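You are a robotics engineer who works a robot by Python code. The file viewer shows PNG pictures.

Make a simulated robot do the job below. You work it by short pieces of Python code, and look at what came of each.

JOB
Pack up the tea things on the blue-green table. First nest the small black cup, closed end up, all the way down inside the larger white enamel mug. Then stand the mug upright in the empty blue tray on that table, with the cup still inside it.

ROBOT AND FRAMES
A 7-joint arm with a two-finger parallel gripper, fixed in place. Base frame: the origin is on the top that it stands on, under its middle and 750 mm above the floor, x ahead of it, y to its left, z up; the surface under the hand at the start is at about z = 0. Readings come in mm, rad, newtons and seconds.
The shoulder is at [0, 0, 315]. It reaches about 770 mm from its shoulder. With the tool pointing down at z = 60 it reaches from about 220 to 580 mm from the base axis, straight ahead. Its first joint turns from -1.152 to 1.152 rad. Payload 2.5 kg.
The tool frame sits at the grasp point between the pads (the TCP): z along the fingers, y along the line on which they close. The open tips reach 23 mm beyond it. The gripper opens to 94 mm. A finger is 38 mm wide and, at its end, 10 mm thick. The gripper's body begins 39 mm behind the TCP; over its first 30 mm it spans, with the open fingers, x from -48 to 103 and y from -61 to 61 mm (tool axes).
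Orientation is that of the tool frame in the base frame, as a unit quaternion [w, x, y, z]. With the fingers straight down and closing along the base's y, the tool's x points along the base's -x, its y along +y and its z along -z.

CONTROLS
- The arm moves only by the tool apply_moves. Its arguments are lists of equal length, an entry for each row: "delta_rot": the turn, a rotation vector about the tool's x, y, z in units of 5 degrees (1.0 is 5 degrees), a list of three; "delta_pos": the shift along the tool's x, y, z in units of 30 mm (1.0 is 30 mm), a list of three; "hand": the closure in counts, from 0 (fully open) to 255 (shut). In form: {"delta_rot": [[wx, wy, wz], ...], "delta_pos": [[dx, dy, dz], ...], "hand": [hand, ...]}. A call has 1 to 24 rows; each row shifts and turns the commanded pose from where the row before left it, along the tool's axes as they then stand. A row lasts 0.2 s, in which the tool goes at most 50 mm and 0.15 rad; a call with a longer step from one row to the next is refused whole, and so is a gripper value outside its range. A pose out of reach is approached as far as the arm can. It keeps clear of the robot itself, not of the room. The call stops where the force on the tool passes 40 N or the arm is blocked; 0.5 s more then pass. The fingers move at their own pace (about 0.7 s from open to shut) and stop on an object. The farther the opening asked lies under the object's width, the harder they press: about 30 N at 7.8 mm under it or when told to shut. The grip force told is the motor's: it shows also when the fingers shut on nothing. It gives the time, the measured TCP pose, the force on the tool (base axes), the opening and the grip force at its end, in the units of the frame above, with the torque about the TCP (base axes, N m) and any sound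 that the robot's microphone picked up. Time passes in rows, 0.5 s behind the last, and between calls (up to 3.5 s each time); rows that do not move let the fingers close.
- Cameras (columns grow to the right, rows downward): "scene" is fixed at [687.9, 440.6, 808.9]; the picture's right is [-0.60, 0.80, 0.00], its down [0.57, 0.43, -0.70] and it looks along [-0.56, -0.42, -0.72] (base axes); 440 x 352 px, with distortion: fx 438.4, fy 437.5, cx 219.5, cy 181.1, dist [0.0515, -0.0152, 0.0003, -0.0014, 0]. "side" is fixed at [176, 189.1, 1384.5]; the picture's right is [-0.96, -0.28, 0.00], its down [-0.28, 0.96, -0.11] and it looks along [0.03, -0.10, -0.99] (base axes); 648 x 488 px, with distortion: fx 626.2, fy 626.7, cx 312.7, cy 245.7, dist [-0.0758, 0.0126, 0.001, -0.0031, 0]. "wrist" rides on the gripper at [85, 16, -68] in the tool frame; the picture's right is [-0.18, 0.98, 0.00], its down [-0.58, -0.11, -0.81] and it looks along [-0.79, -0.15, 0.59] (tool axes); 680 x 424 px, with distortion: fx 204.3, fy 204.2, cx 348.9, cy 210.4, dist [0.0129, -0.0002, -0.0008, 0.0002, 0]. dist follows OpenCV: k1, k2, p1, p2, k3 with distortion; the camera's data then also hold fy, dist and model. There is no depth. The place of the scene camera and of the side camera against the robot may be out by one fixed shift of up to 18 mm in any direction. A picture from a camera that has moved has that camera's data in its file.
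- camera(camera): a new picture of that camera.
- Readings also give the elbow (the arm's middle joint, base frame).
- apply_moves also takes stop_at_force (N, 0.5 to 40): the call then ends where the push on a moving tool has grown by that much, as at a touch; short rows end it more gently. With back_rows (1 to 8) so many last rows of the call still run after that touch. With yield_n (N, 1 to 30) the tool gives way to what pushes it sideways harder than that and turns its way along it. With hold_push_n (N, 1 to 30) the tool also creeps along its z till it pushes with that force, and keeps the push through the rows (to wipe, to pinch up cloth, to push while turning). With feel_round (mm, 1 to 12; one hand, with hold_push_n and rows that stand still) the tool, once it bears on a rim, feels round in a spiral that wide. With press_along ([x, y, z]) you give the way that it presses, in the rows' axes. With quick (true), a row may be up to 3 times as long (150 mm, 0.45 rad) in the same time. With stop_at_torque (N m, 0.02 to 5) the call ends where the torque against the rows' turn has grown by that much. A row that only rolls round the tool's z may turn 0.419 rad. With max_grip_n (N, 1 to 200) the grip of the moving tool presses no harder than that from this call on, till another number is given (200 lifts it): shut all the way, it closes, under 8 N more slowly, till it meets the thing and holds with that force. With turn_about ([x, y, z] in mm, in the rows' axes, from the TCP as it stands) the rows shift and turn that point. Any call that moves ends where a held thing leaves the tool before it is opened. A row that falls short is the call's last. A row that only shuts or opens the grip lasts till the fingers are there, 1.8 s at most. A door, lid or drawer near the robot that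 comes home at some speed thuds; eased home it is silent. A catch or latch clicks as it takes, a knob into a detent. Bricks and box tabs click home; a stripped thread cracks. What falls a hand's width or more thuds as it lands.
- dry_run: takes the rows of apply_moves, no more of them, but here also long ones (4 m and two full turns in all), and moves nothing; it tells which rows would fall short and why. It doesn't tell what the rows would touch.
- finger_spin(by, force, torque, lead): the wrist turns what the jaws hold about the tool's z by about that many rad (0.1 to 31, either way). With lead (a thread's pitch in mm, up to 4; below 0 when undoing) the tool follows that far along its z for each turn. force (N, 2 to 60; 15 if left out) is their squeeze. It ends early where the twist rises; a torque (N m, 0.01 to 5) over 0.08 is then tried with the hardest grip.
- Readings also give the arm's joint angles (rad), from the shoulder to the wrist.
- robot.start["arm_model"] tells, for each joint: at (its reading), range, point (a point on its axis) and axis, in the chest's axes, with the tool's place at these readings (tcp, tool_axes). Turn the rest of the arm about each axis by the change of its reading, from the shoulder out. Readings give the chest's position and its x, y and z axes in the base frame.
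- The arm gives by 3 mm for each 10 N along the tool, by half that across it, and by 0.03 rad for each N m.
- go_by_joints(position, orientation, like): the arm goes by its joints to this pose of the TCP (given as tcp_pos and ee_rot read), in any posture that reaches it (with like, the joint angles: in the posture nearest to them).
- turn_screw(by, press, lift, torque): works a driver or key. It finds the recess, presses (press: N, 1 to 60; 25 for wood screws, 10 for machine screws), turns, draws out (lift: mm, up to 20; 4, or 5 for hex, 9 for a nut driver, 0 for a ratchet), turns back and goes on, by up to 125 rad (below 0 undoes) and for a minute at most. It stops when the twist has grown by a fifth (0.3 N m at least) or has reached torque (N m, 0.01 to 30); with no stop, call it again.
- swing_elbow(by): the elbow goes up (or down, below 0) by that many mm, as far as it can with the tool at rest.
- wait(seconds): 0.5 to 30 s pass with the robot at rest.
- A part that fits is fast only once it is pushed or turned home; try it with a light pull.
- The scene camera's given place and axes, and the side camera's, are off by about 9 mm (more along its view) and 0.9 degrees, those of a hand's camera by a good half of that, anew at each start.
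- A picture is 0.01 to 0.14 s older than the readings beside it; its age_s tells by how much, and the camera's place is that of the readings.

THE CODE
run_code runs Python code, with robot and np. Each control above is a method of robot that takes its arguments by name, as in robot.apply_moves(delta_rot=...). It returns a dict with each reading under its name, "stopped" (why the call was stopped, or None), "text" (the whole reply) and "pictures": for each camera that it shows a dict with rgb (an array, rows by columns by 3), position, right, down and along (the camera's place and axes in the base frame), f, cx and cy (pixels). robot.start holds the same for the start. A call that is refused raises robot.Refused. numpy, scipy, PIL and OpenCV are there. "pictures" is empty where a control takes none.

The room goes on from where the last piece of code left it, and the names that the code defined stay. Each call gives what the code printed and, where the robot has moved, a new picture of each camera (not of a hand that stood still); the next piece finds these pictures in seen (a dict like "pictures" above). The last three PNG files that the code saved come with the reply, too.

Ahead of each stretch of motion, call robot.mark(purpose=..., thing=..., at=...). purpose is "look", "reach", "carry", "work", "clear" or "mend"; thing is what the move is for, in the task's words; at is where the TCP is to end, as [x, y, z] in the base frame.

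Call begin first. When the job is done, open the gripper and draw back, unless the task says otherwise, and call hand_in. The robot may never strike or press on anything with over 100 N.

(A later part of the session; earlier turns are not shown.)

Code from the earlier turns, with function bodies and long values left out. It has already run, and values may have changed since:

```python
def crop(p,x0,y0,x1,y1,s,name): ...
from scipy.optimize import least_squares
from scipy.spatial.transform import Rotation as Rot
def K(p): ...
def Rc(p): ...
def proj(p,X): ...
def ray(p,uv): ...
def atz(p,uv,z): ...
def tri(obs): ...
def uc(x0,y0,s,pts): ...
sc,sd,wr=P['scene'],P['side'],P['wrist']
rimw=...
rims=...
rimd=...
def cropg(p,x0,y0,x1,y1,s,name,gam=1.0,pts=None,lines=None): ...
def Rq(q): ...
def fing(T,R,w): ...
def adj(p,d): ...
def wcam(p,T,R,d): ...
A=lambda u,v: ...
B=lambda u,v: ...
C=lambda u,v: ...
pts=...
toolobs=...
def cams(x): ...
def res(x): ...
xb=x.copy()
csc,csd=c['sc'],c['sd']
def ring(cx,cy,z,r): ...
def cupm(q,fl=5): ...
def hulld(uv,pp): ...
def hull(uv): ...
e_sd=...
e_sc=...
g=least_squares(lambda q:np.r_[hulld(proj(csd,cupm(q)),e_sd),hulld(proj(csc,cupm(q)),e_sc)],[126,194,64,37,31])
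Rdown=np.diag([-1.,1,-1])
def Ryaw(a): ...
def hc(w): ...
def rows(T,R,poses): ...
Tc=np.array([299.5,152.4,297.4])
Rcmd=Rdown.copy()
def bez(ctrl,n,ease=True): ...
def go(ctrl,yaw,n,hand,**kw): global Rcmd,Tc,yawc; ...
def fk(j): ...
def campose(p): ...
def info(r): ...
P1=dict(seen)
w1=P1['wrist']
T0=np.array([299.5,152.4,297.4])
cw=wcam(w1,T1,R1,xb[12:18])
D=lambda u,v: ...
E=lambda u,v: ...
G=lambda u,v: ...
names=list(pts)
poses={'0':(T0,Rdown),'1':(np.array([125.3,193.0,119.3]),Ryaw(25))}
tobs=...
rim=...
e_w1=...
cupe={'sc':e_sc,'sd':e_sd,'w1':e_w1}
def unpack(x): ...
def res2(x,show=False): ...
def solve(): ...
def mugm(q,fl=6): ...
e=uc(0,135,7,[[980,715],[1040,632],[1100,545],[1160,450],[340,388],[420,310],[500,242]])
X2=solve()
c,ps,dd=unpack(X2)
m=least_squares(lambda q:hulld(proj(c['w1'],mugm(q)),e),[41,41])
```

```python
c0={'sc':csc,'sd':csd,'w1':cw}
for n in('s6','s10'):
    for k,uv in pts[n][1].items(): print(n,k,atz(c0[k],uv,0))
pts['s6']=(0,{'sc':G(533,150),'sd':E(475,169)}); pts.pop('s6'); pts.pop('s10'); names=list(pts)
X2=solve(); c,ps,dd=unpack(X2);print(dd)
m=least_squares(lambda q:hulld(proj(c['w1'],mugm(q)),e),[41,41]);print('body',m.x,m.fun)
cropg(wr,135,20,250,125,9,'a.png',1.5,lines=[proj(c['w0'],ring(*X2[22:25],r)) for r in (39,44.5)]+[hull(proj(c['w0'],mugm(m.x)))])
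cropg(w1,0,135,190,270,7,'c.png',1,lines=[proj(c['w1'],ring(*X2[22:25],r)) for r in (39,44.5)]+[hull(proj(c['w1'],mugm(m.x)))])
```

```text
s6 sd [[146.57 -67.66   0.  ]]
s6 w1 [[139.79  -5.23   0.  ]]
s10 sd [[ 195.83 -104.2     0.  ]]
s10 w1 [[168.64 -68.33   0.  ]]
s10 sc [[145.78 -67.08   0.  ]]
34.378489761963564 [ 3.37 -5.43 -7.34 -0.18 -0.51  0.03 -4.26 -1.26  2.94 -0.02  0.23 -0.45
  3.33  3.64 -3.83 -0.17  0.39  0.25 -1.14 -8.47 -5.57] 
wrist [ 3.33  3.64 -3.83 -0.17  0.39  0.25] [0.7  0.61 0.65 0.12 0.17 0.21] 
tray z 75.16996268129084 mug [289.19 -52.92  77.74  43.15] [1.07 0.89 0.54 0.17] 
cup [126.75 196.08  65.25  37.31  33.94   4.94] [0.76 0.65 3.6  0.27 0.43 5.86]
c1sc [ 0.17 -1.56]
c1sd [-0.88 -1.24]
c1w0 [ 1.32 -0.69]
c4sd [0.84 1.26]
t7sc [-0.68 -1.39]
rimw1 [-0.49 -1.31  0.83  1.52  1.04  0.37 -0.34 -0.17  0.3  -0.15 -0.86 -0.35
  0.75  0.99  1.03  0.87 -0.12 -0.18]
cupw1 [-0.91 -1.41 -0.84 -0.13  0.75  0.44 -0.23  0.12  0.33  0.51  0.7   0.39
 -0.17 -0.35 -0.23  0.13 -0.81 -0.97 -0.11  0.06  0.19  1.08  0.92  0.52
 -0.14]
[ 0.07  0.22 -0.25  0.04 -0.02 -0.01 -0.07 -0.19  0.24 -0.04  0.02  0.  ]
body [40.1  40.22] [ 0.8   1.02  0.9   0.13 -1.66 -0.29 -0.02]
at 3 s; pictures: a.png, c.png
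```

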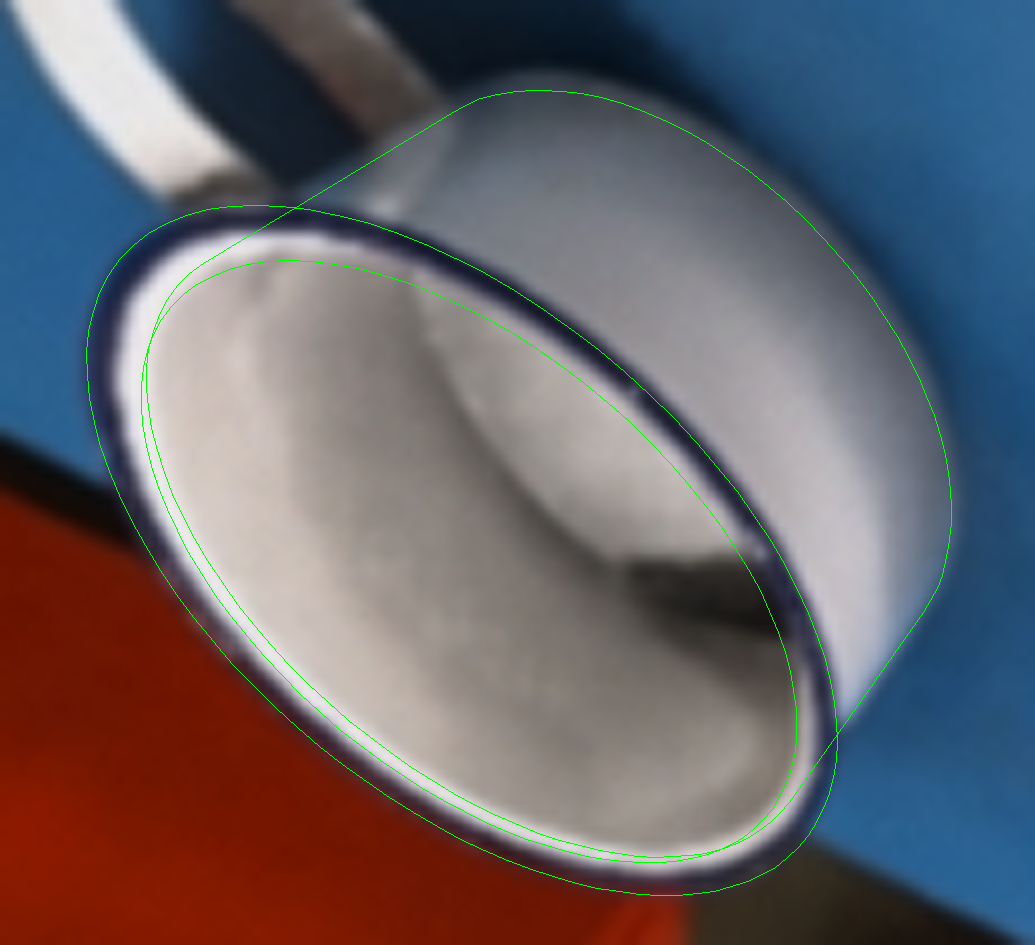

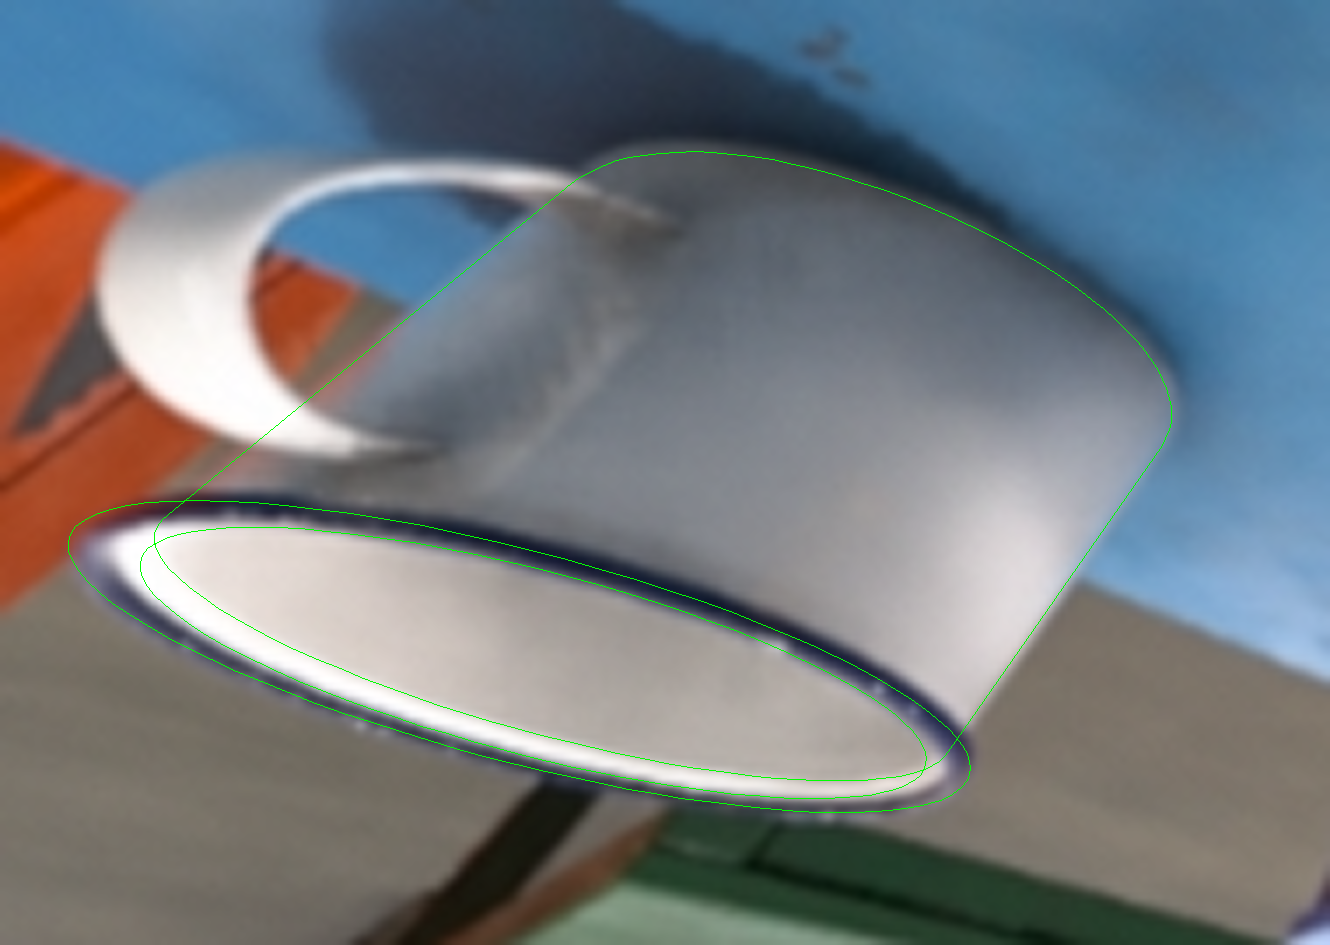

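```python
robot.mark(purpose='reach',thing='small black cup',at=[127,196,77])
r=go([[127.2,195.8,100],[127.2,195.8,77]],25,4,[8,16,24,30])
r2=robot.apply_moves(delta_pos=[[0,0,0]],delta_rot=[[0,0,0]],hand=[255],max_grip_n=16);print(r2['text']);info(r2)
```

```text
time: 4.0
tcp_pos: [125.8, 197.1, 77.4]
ee_rot: [-0.001, -0.216, 0.976, 0.0]
wrist_force: [-0.7, -0.7, -0.6]
torque: [0.0, 0.0, -0.01]
width: 81.8
gripper_force: 0.0
joint angles: [-0.969, 0.602, 0.028, 2.492, -0.297, 0.052, 0.855]
elbow: [107.7, 155.8, 545.1]
joints allow a turn about the tool's z of: [3.491, -0.349]
chest position: [-0.1, 1.1, 314.5]
chest axes: [[1.0, 0.0, 0.0], [0.0, 1.0, 0.0], [0.0, 0.0, 1.0]]
time: 4.8
tcp_pos: [125.7, 197.1, 77.3]
ee_rot: [-0.001, -0.216, 0.976, 0.0]
wrist_force: [0.6, -0.2, 0.3]
mean force: [0.08, 0.08, -0.14]
torque: [-0.01, 0.02, 0.0]
width: 72.4
gripper_force: 13.8
joint angles: [-0.969, 0.602, 0.028, 2.492, -0.297, 0.052, 0.853]
elbow: [107.7, 155.8, 545.1]
joints allow a turn about the tool's z of: [3.491, -0.349]
chest position: [-0.1, 1.1, 314.5]
chest axes: [[1.0, 0.0, 0.0], [0.0, 1.0, 0.0], [0.0, 0.0, 1.0]]
cmd [127.2 195.8  77. ] fk [126.8  196.35  77.42] [-0.07  0.1  -0.04]
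at 5 s; pictures: scene, wrist, side
```

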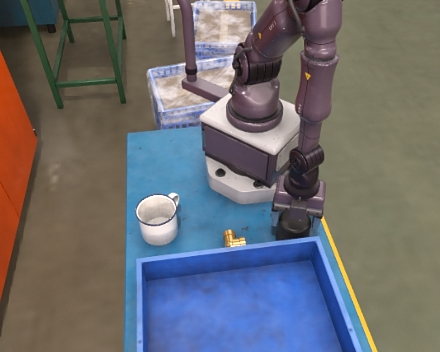

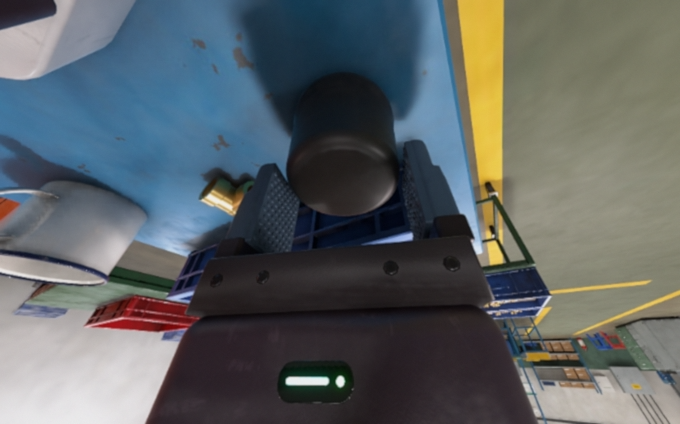

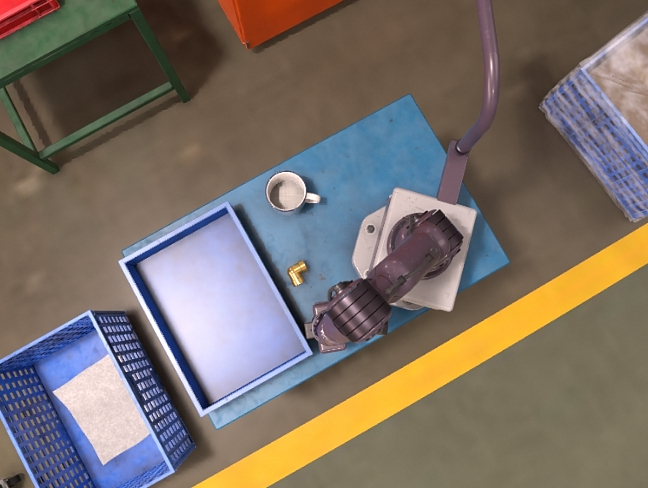

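```python
P2=dict(seen)
r=robot.camera(camera='wrist');print(r['text']);w2=r['pictures']['wrist'];print(campose(w2))
T2=np.array([126.5,196.4,77.3]);R2=Ryaw(25)
cw=wcam(w2,T2,R2,X2[12:18])
cropg(w2,220,55,470,260,5,'a.png',0.5,lines=[hull(proj(cw,cupm(X2[26:31],X2[31])))]+[proj(cw,l) for l in fing(T2,R2,r.get('width',72.4))])
cropg(w2,220,55,470,260,5,'b.png',0.5)
cropg(P2['scene'],255,175,345,250,11,'c.png',0.6,lines=[proj(c['sc'],l) for l in fing(T2,R2,72.4)])
```

```text
taken
(array([125.75, 196.48,  78.1 ]), array([[-0.91, -0.42, -0.  ],
       [-0.42,  0.91, -0.  ],
       [ 0.  , -0.  , -1.  ]]))
at 5 s; pictures: a.png, b.png, c.png
```

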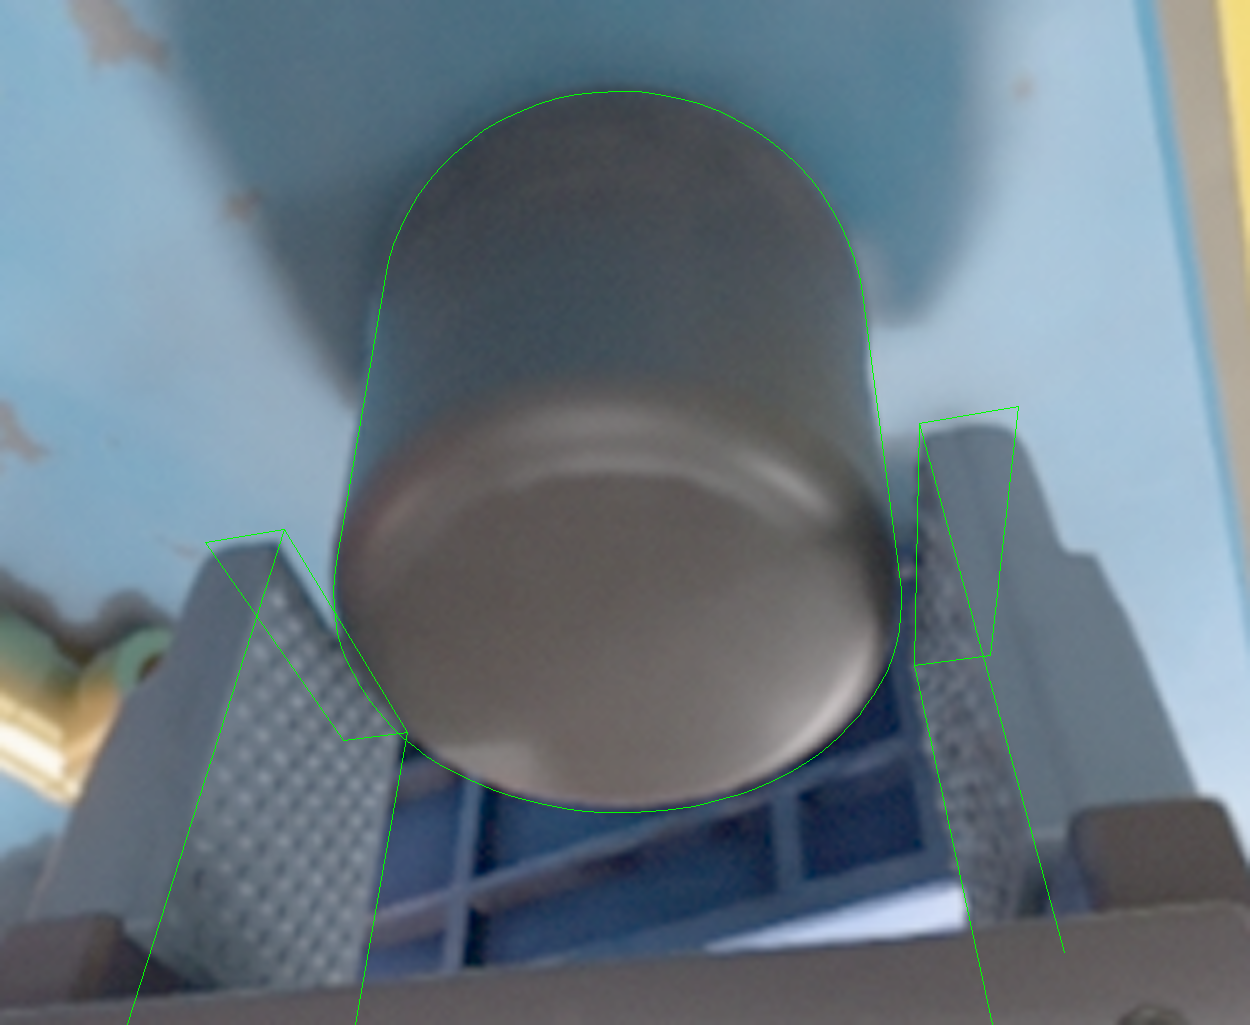

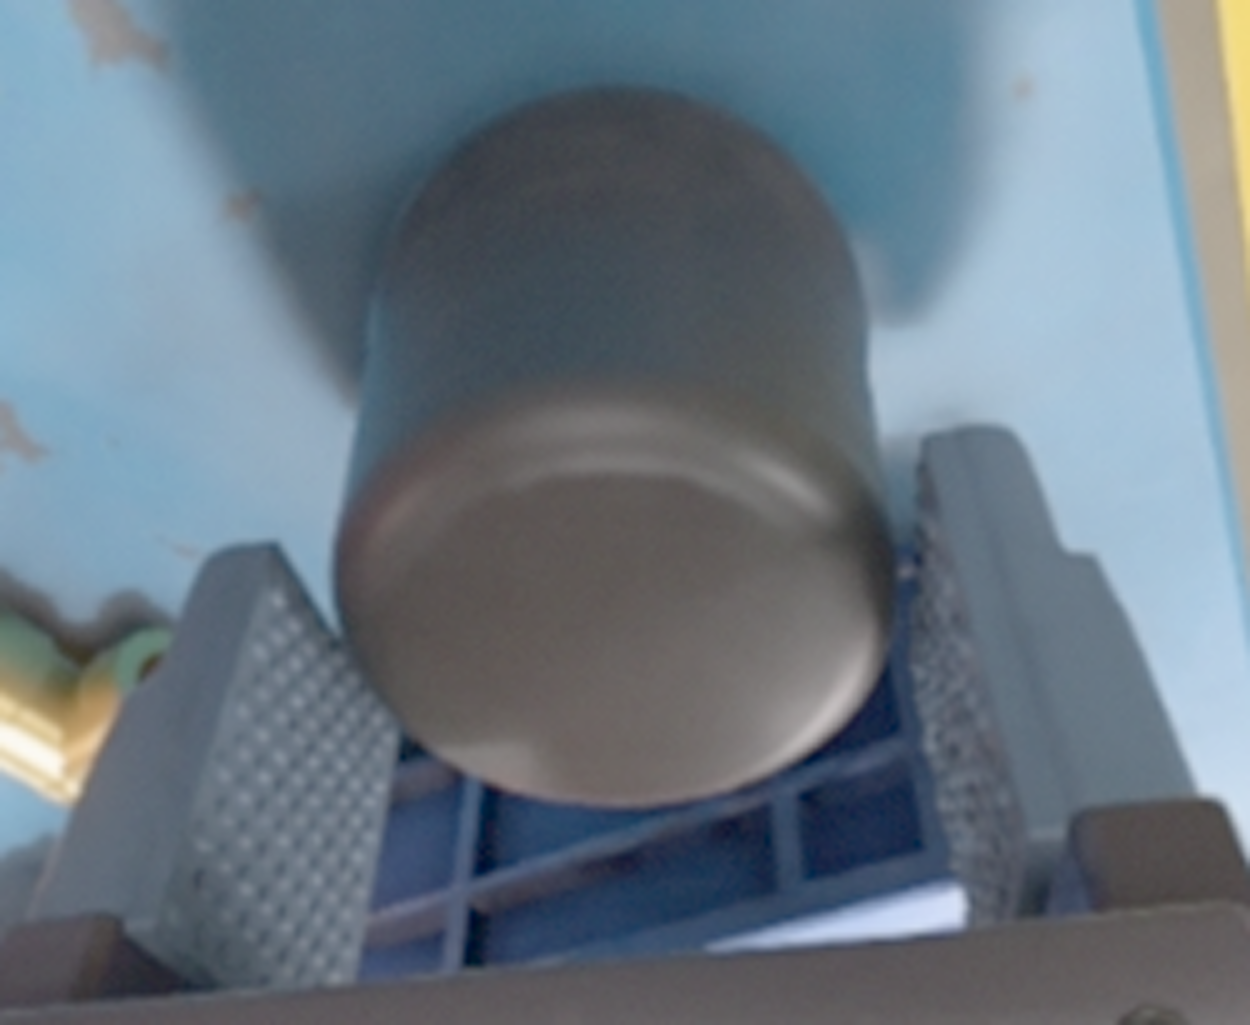

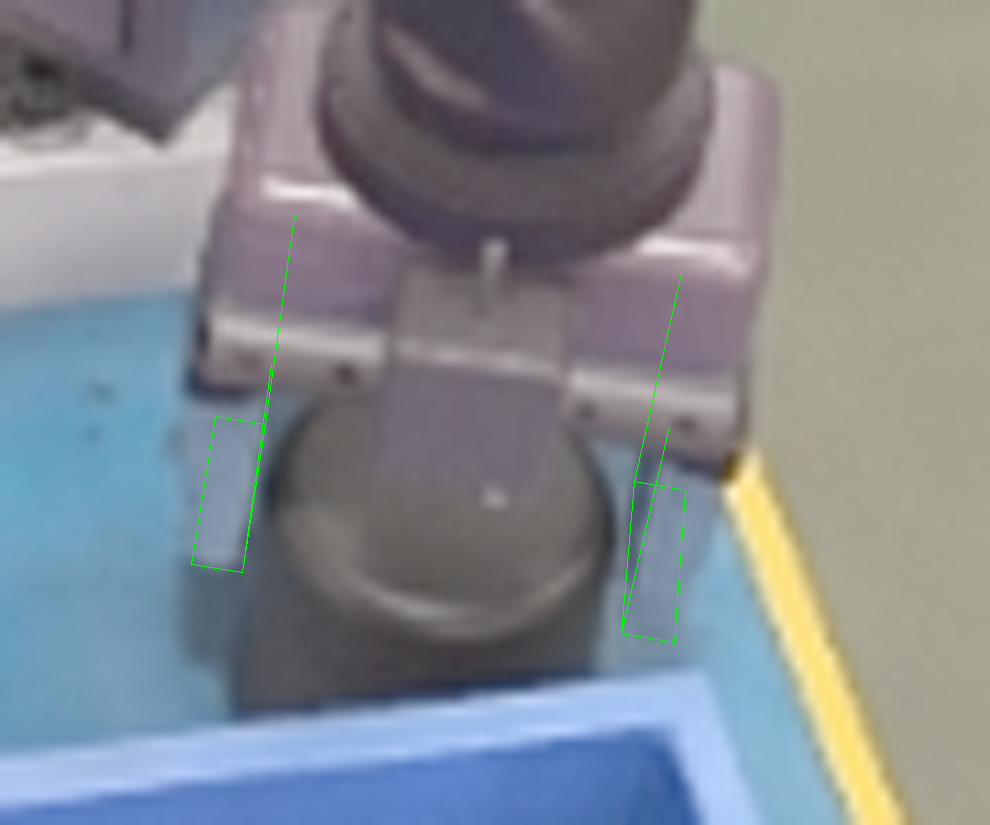

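```python
r2=robot.apply_moves(delta_pos=[[0,0,0]]*2,delta_rot=[[0,0,0]]*2,hand=[255]*2);print(r2['text']);info(r2)
w3=robot.camera(camera='wrist')['pictures']['wrist']
cropg(w3,220,55,470,260,5,'b.png',0.5,lines=[proj(cw,l) for l in fing(T2,R2,r2['width'])])
```

```text
time: 5.3
tcp_pos: [125.7, 197.2, 77.3]
ee_rot: [-0.001, -0.216, 0.976, 0.0]
wrist_force: [-0.2, -0.1, 0.1]
mean force: [-0.07, 0.11, 0.31]
torque: [0.0, 0.04, 0.01]
width: 72.4
gripper_force: 13.8
joint angles: [-0.97, 0.602, 0.028, 2.492, -0.297, 0.052, 0.855]
elbow: [107.7, 155.8, 545.1]
joints allow a turn about the tool's z of: [3.491, -0.349]
chest position: [-0.1, 1.1, 314.5]
chest axes: [[1.0, 0.0, 0.0], [0.0, 1.0, 0.0], [0.0, 0.0, 1.0]]
cmd [127.2 195.8  77. ] fk [126.61 196.47  77.42] [-0.07  0.1  -0.09]
at 5 s; pictures: scene, wrist, side, b.png
```

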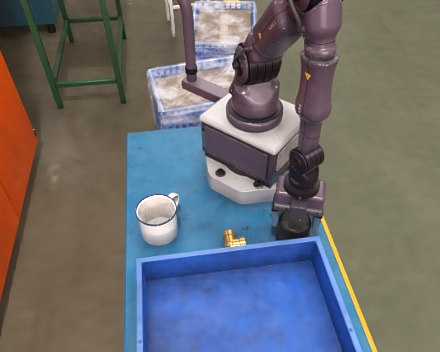

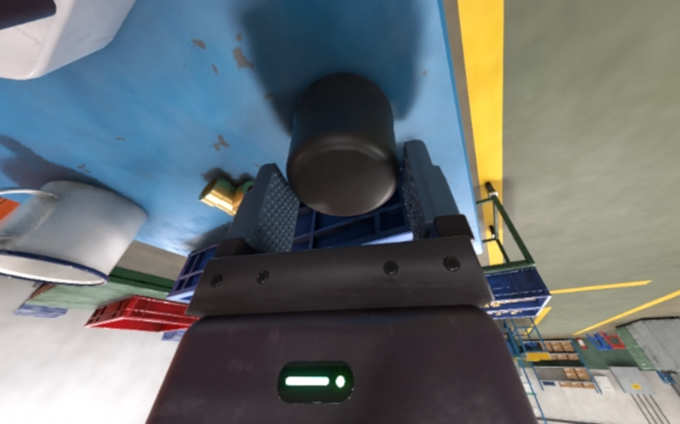

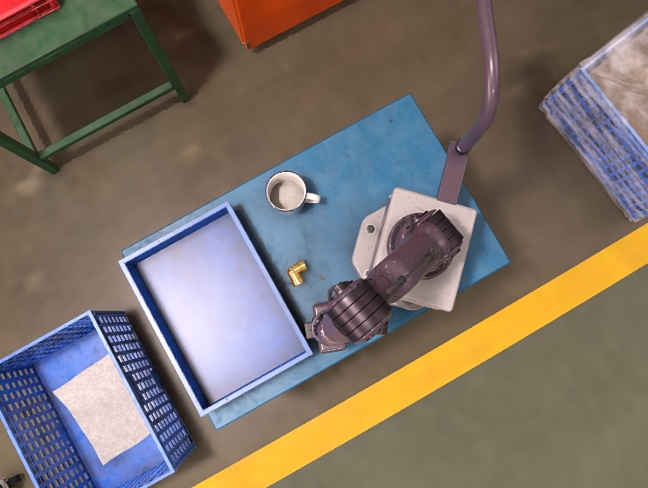

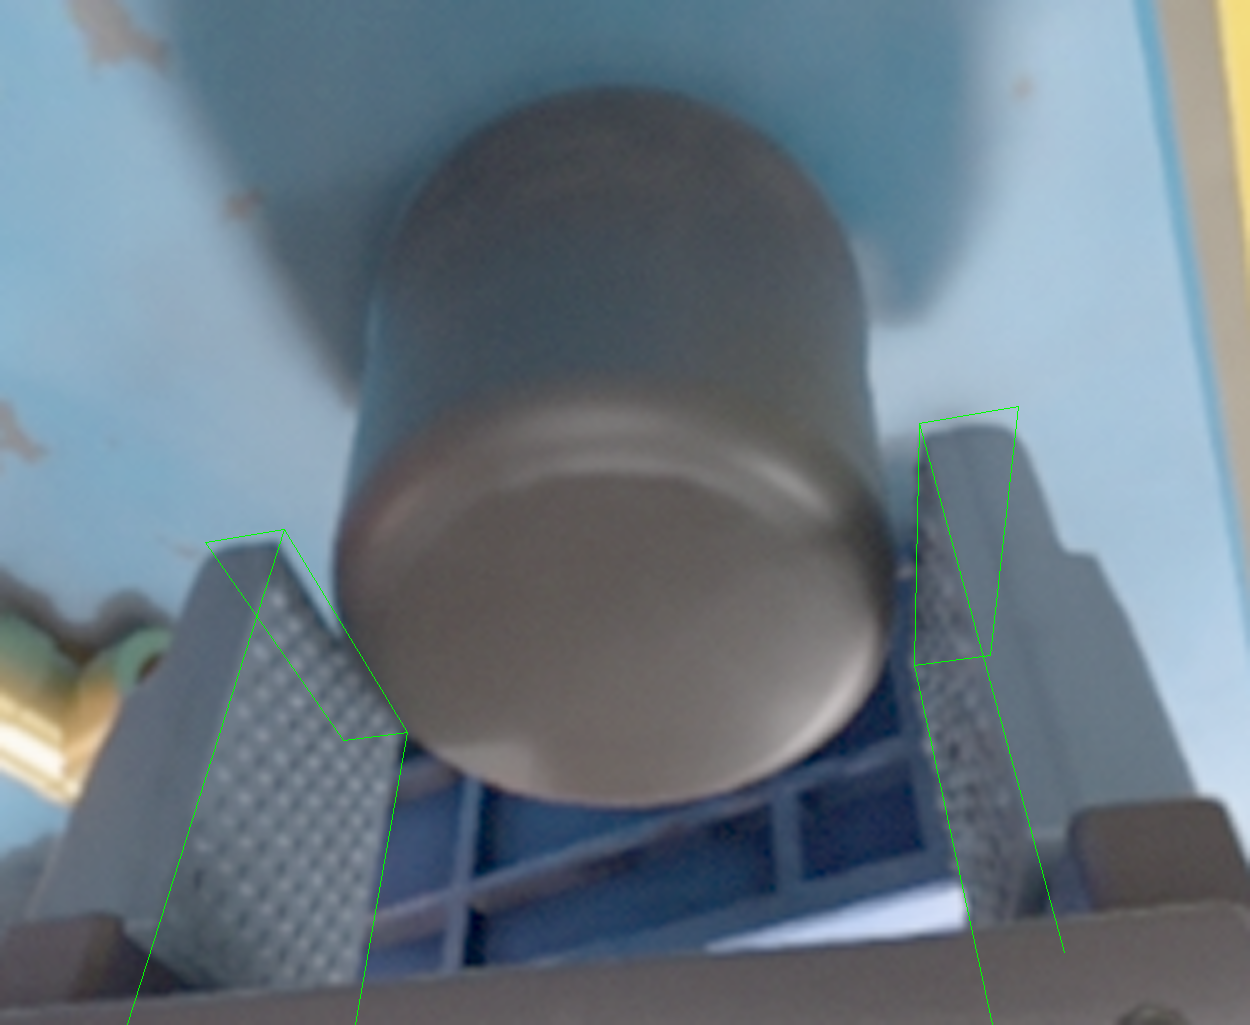

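```python
ctrl=[[127.2,195.8,170],[140,195,205],[290,110,190],[289.7,-53,195],[289.7,-53,168]]
pp,s=bez([Tc]+ctrl,16)
nv=np.array([.7046,.7096])
for p,k in zip(pp,s):
    R=Ryaw(25-20*k); cam=p+R@[103,0,-48]
    print(p,'r',np.hypot(*p[:2]).round(),'tray gap',(283-p[:2]@nv-37.5).round(),'cup bottom',(p[2]-77).round(),'mug gap',(np.hypot(*(p[:2]-[289,-53]))-82).round(),'cam',cam.round())
print(robot.dry_run(**rows(Tc,Rcmd,[(p,Ryaw(25-20*k)) for p,k in zip(pp,s)]),hand=[255]*16)['text'])
```

```text
[127.26 195.79  85.78] r 234.0 tray gap 17.0 cup bottom 9.0 mug gap 215.0 cam [ 34. 153. 134.]
[127.73 195.66  99.97] r 234.0 tray gap 17.0 cup bottom 23.0 mug gap 214.0 cam [ 33. 154. 148.]
[129.75 194.83 119.16] r 234.0 tray gap 16.0 cup bottom 42.0 mug gap 213.0 cam [ 35. 155. 167.]
[136.24 191.39 141.85] r 235.0 tray gap 14.0 cup bottom 65.0 mug gap 206.0 cam [ 40. 154. 190.]
[151.04 181.58 162.99] r 236.0 tray gap 10.0 cup bottom 86.0 mug gap 190.0 cam [ 54. 146. 211.]
[172.31 164.31 177.03] r 238.0 tray gap 7.0 cup bottom 100.0 mug gap 165.0 cam [ 75. 132. 225.]
[195.24 141.9  184.82] r 241.0 tray gap 7.0 cup bottom 108.0 mug gap 134.0 cam [ 97. 112. 233.]
[217.27 116.17 188.75] r 246.0 tray gap 10.0 cup bottom 112.0 mug gap 102.0 cam [118.  90. 237.]
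[237.12  88.46 190.25] r 253.0 tray gap 16.0 cup bottom 113.0 mug gap 69.0 cam [137.  65. 238.]
[253.98  60.06 190.15] r 261.0 tray gap 24.0 cup bottom 113.0 mug gap 36.0 cam [153.  40. 238.]
[267.43  32.25 188.92] r 269.0 tray gap 34.0 cup bottom 112.0 mug gap 6.0 cam [166.  15. 237.]
[277.37   6.34 186.78] r 277.0 tray gap 46.0 cup bottom 110.0 mug gap -22.0 cam [175.  -9. 235.]
[284.02 -16.45 183.83] r 284.0 tray gap 57.0 cup bottom 107.0 mug gap -45.0 cam [182. -29. 232.]
[287.83 -34.99 179.96] r 290.0 tray gap 68.0 cup bottom 103.0 mug gap -64.0 cam [185. -46. 228.]
[289.45 -48.07 174.79] r 293.0 tray gap 76.0 cup bottom 98.0 mug gap -77.0 cam [187. -58. 223.]
[289.7 -53.  168. ] r 295.0 tray gap 79.0 cup bottom 91.0 mug gap -81.0 cam [187. -62. 216.]
every row is in reach
at 5 s; pictures: scene, wrist, side
```

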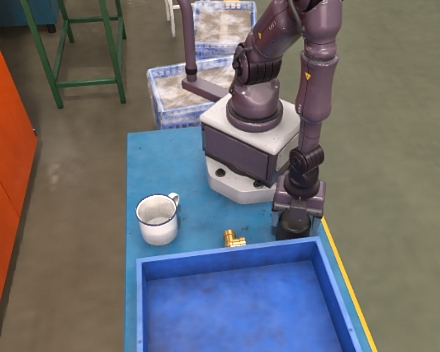

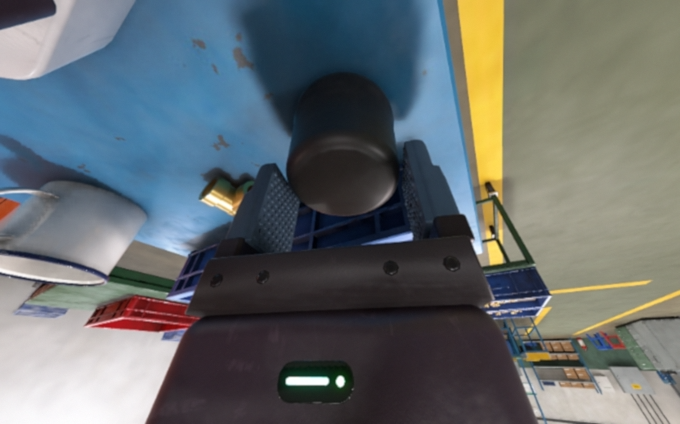

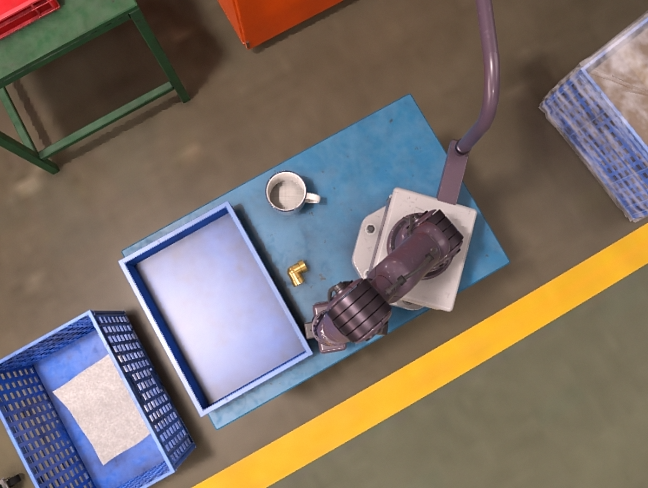

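```python
robot.mark(purpose='carry',thing='small black cup, into the white enamel mug',at=[290,-53,103])
r3=go(ctrl,5,16,255);info(r3)
```

```text
time: 9.0
tcp_pos: [289.9, -53.0, 168.7]
ee_rot: [0.001, -0.045, 0.999, 0.001]
wrist_force: [-0.2, -0.9, -0.8]
torque: [-0.03, 0.02, 0.02]
width: 72.4
gripper_force: 14.0
joint angles: [0.145, 0.34, -0.042, 2.3, 0.037, 0.499, -0.305]
elbow: [123.8, -16.4, 588.3]
joints allow a turn about the tool's z of: [4.363, -3.491]
chest position: [-0.1, 1.1, 314.5]
chest axes: [[1.0, 0.0, 0.0], [0.0, 1.0, 0.0], [0.0, 0.0, 1.0]]
cmd [289.7 -53.  168. ] fk [289.83 -53.07 167.87] [ 0.18 -0.22  0.04]
at 9 s; pictures: scene, wrist, side
```

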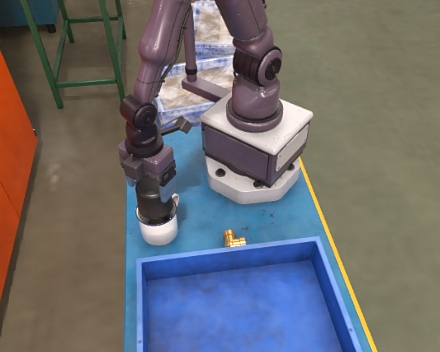

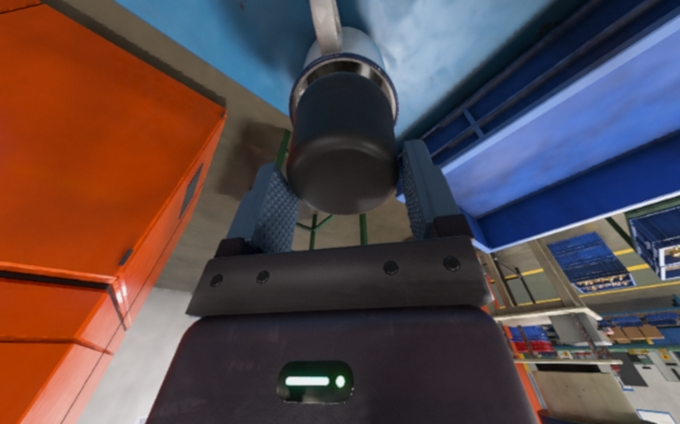

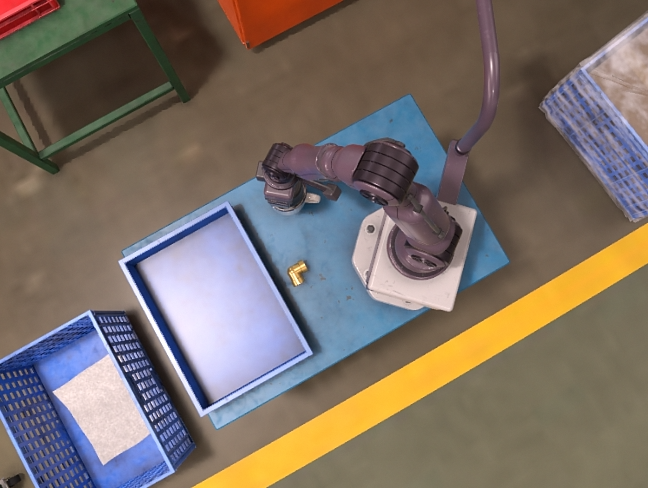

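```python
P3=dict(seen);w4=P3['wrist'];print(campose(w4))
T3=np.array([289.8,-53,168.1]);R3=Rq(r3['ee_rot'])
cw=wcam(w4,T3,R3,X2[12:18])
cupT=(cupm(X2[26:31],X2[31])-T2)@R2
cu=cupT@R3.T+T3
print('cup mouth',cu[:89].mean(0))
cropg(w4,265,10,425,225,6,'a.png',0.6,lines=[hull(proj(cw,cu)),proj(cw,ring(*X2[22:26]))])
cropg(w4,275,15,415,145,9,'b.png',0.6)
cropg(P3['scene'],120,165,195,250,12,'c.png',0.6,lines=[hull(proj(c['sc'],cu)),proj(c['sc'],ring(*X2[22:26]))])
```

```text
(array([289.17, -51.71, 168.07]), array([[-1.  , -0.09,  0.  ],
       [-0.09,  1.  ,  0.  ],
       [-0.  ,  0.  , -1.  ]]))
cup mouth [290.07 -53.22  90.8 ]
at 9 s; pictures: a.png, b.png, c.png
```

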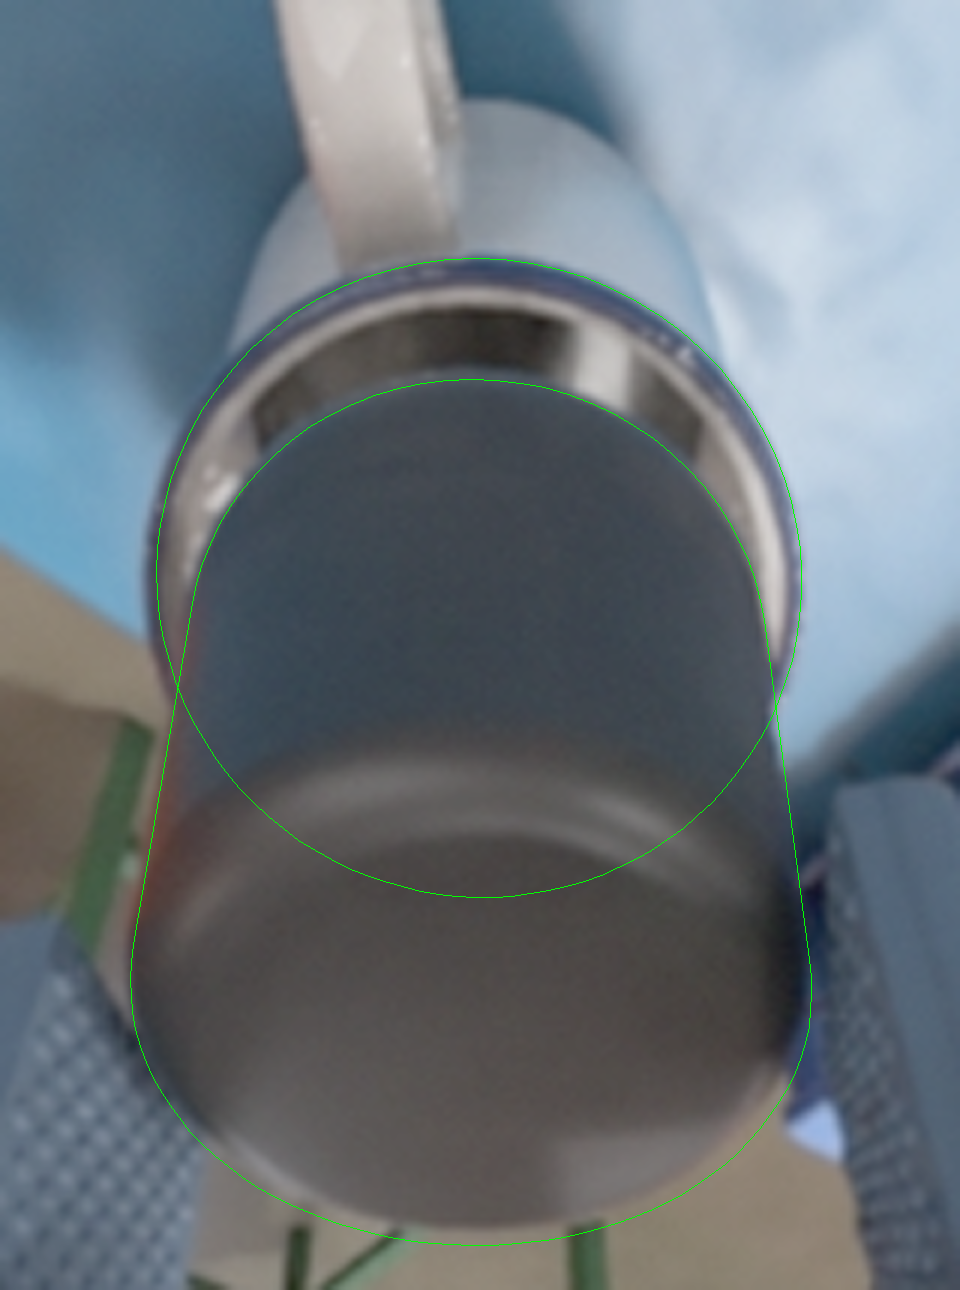

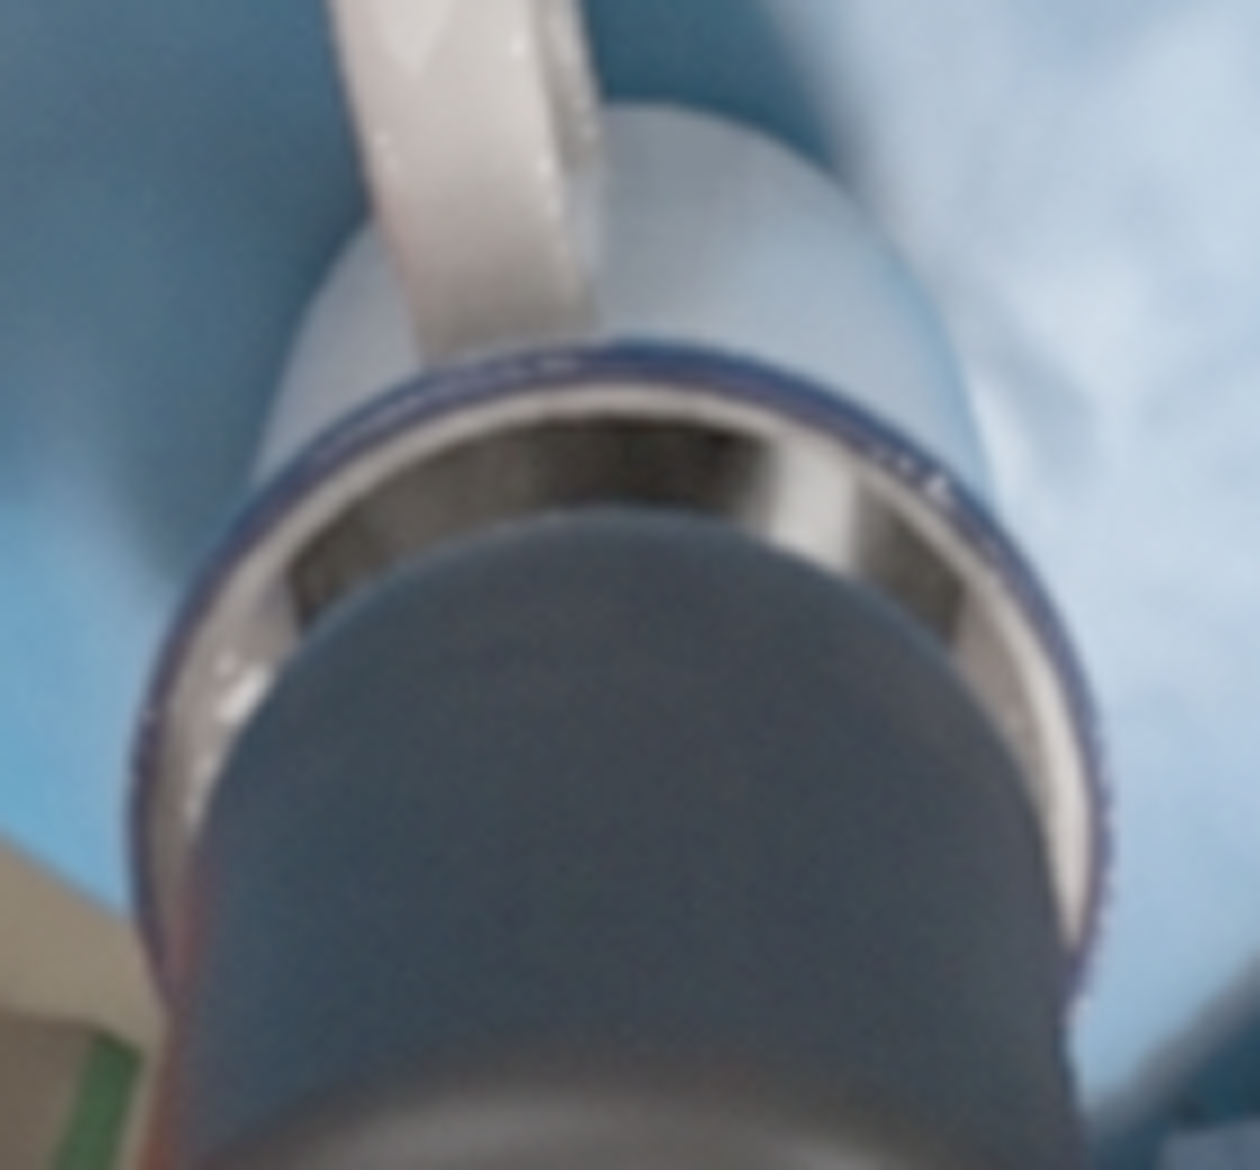

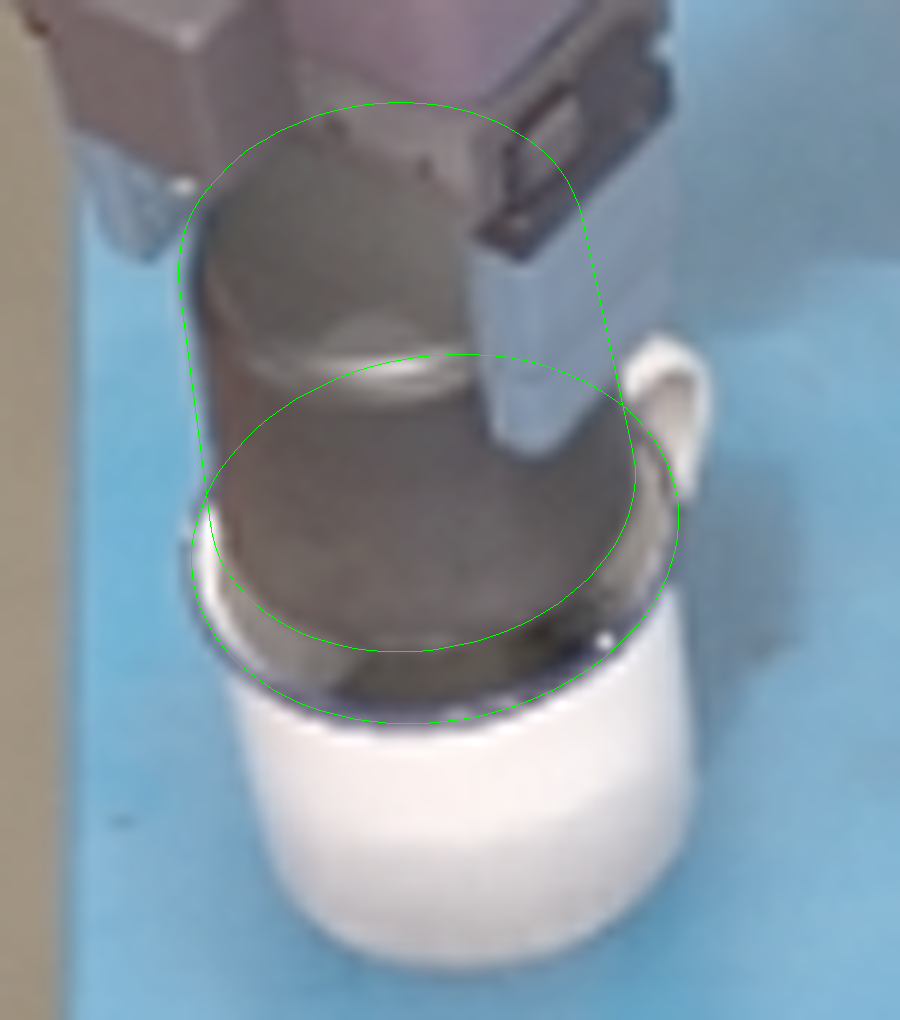

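```python
r4=go([[289.4,-53.8,166],[289.4,-53.8,150],[289.4,-53.7,104]],5,8,255,stop_at_force=4);info(r4)
```

```text
time: 10.5
tcp_pos: [290.3, -54.9, 153.0]
ee_rot: [0.001, -0.045, 0.999, 0.002]
wrist_force: [0.8, 0.0, 0.1]
torque: [-0.01, 0.02, -0.02]
width: 72.5
gripper_force: 13.8
joint angles: [0.154, 0.386, -0.037, 2.304, 0.042, 0.449, -0.314]
elbow: [137.3, -23.1, 582.8]
joints allow a turn about the tool's z of: [4.363, -3.491]
chest position: [-0.1, 1.1, 314.5]
chest axes: [[1.0, 0.0, 0.0], [0.0, 1.0, 0.0], [0.0, 0.0, 1.0]]
stopped in row 4: the force on the tool changed by as much as was asked; the commanded pose now lies on the row's line, as far along as the tool got
cmd [289.4 -53.7 104. ] fk [289.38 -54.19 153.68] [ 0.21 -0.22  0.04]
at 10 s; pictures: scene, wrist, side
```

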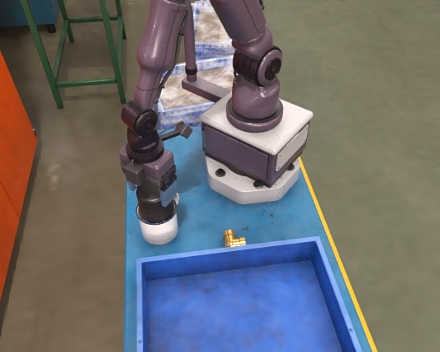

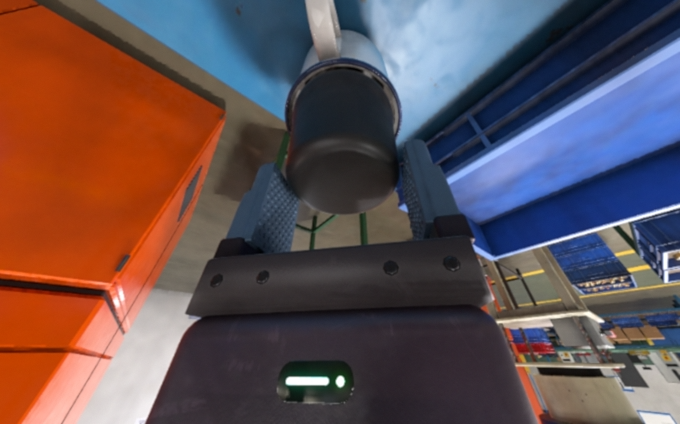

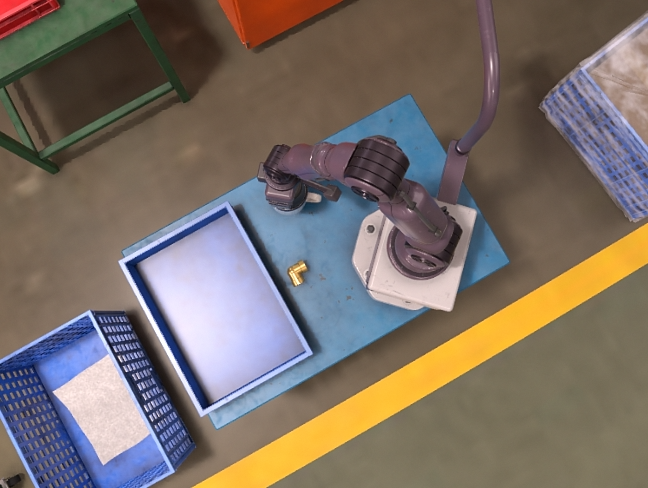

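```python
P4=dict(seen);w5=P4['wrist'];print(campose(w5))
Tc=np.array([289.4,-53.8,153.5])
T4=np.array([289.5,-54.0,153.5]);R4=Rq(r4['ee_rot'])
cw5=wcam(w5,T4,R4,X2[12:18])
cu=cupT@R4.T+T4
cropg(w5,275,15,415,160,9,'a.png',0.6,lines=[hull(proj(cw5,cu)),proj(cw5,ring(*X2[22:26]))])
cropg(w5,275,15,415,160,9,'b.png',0.6)
cropg(P4['scene'],125,175,190,250,14,'c.png',0.6)
```

```text
(array([288.78, -54.23, 153.18]), array([[-1.  , -0.09,  0.  ],
       [-0.09,  1.  ,  0.  ],
       [-0.  ,  0.  , -1.  ]]))
at 10 s; pictures: a.png, b.png, c.png
```

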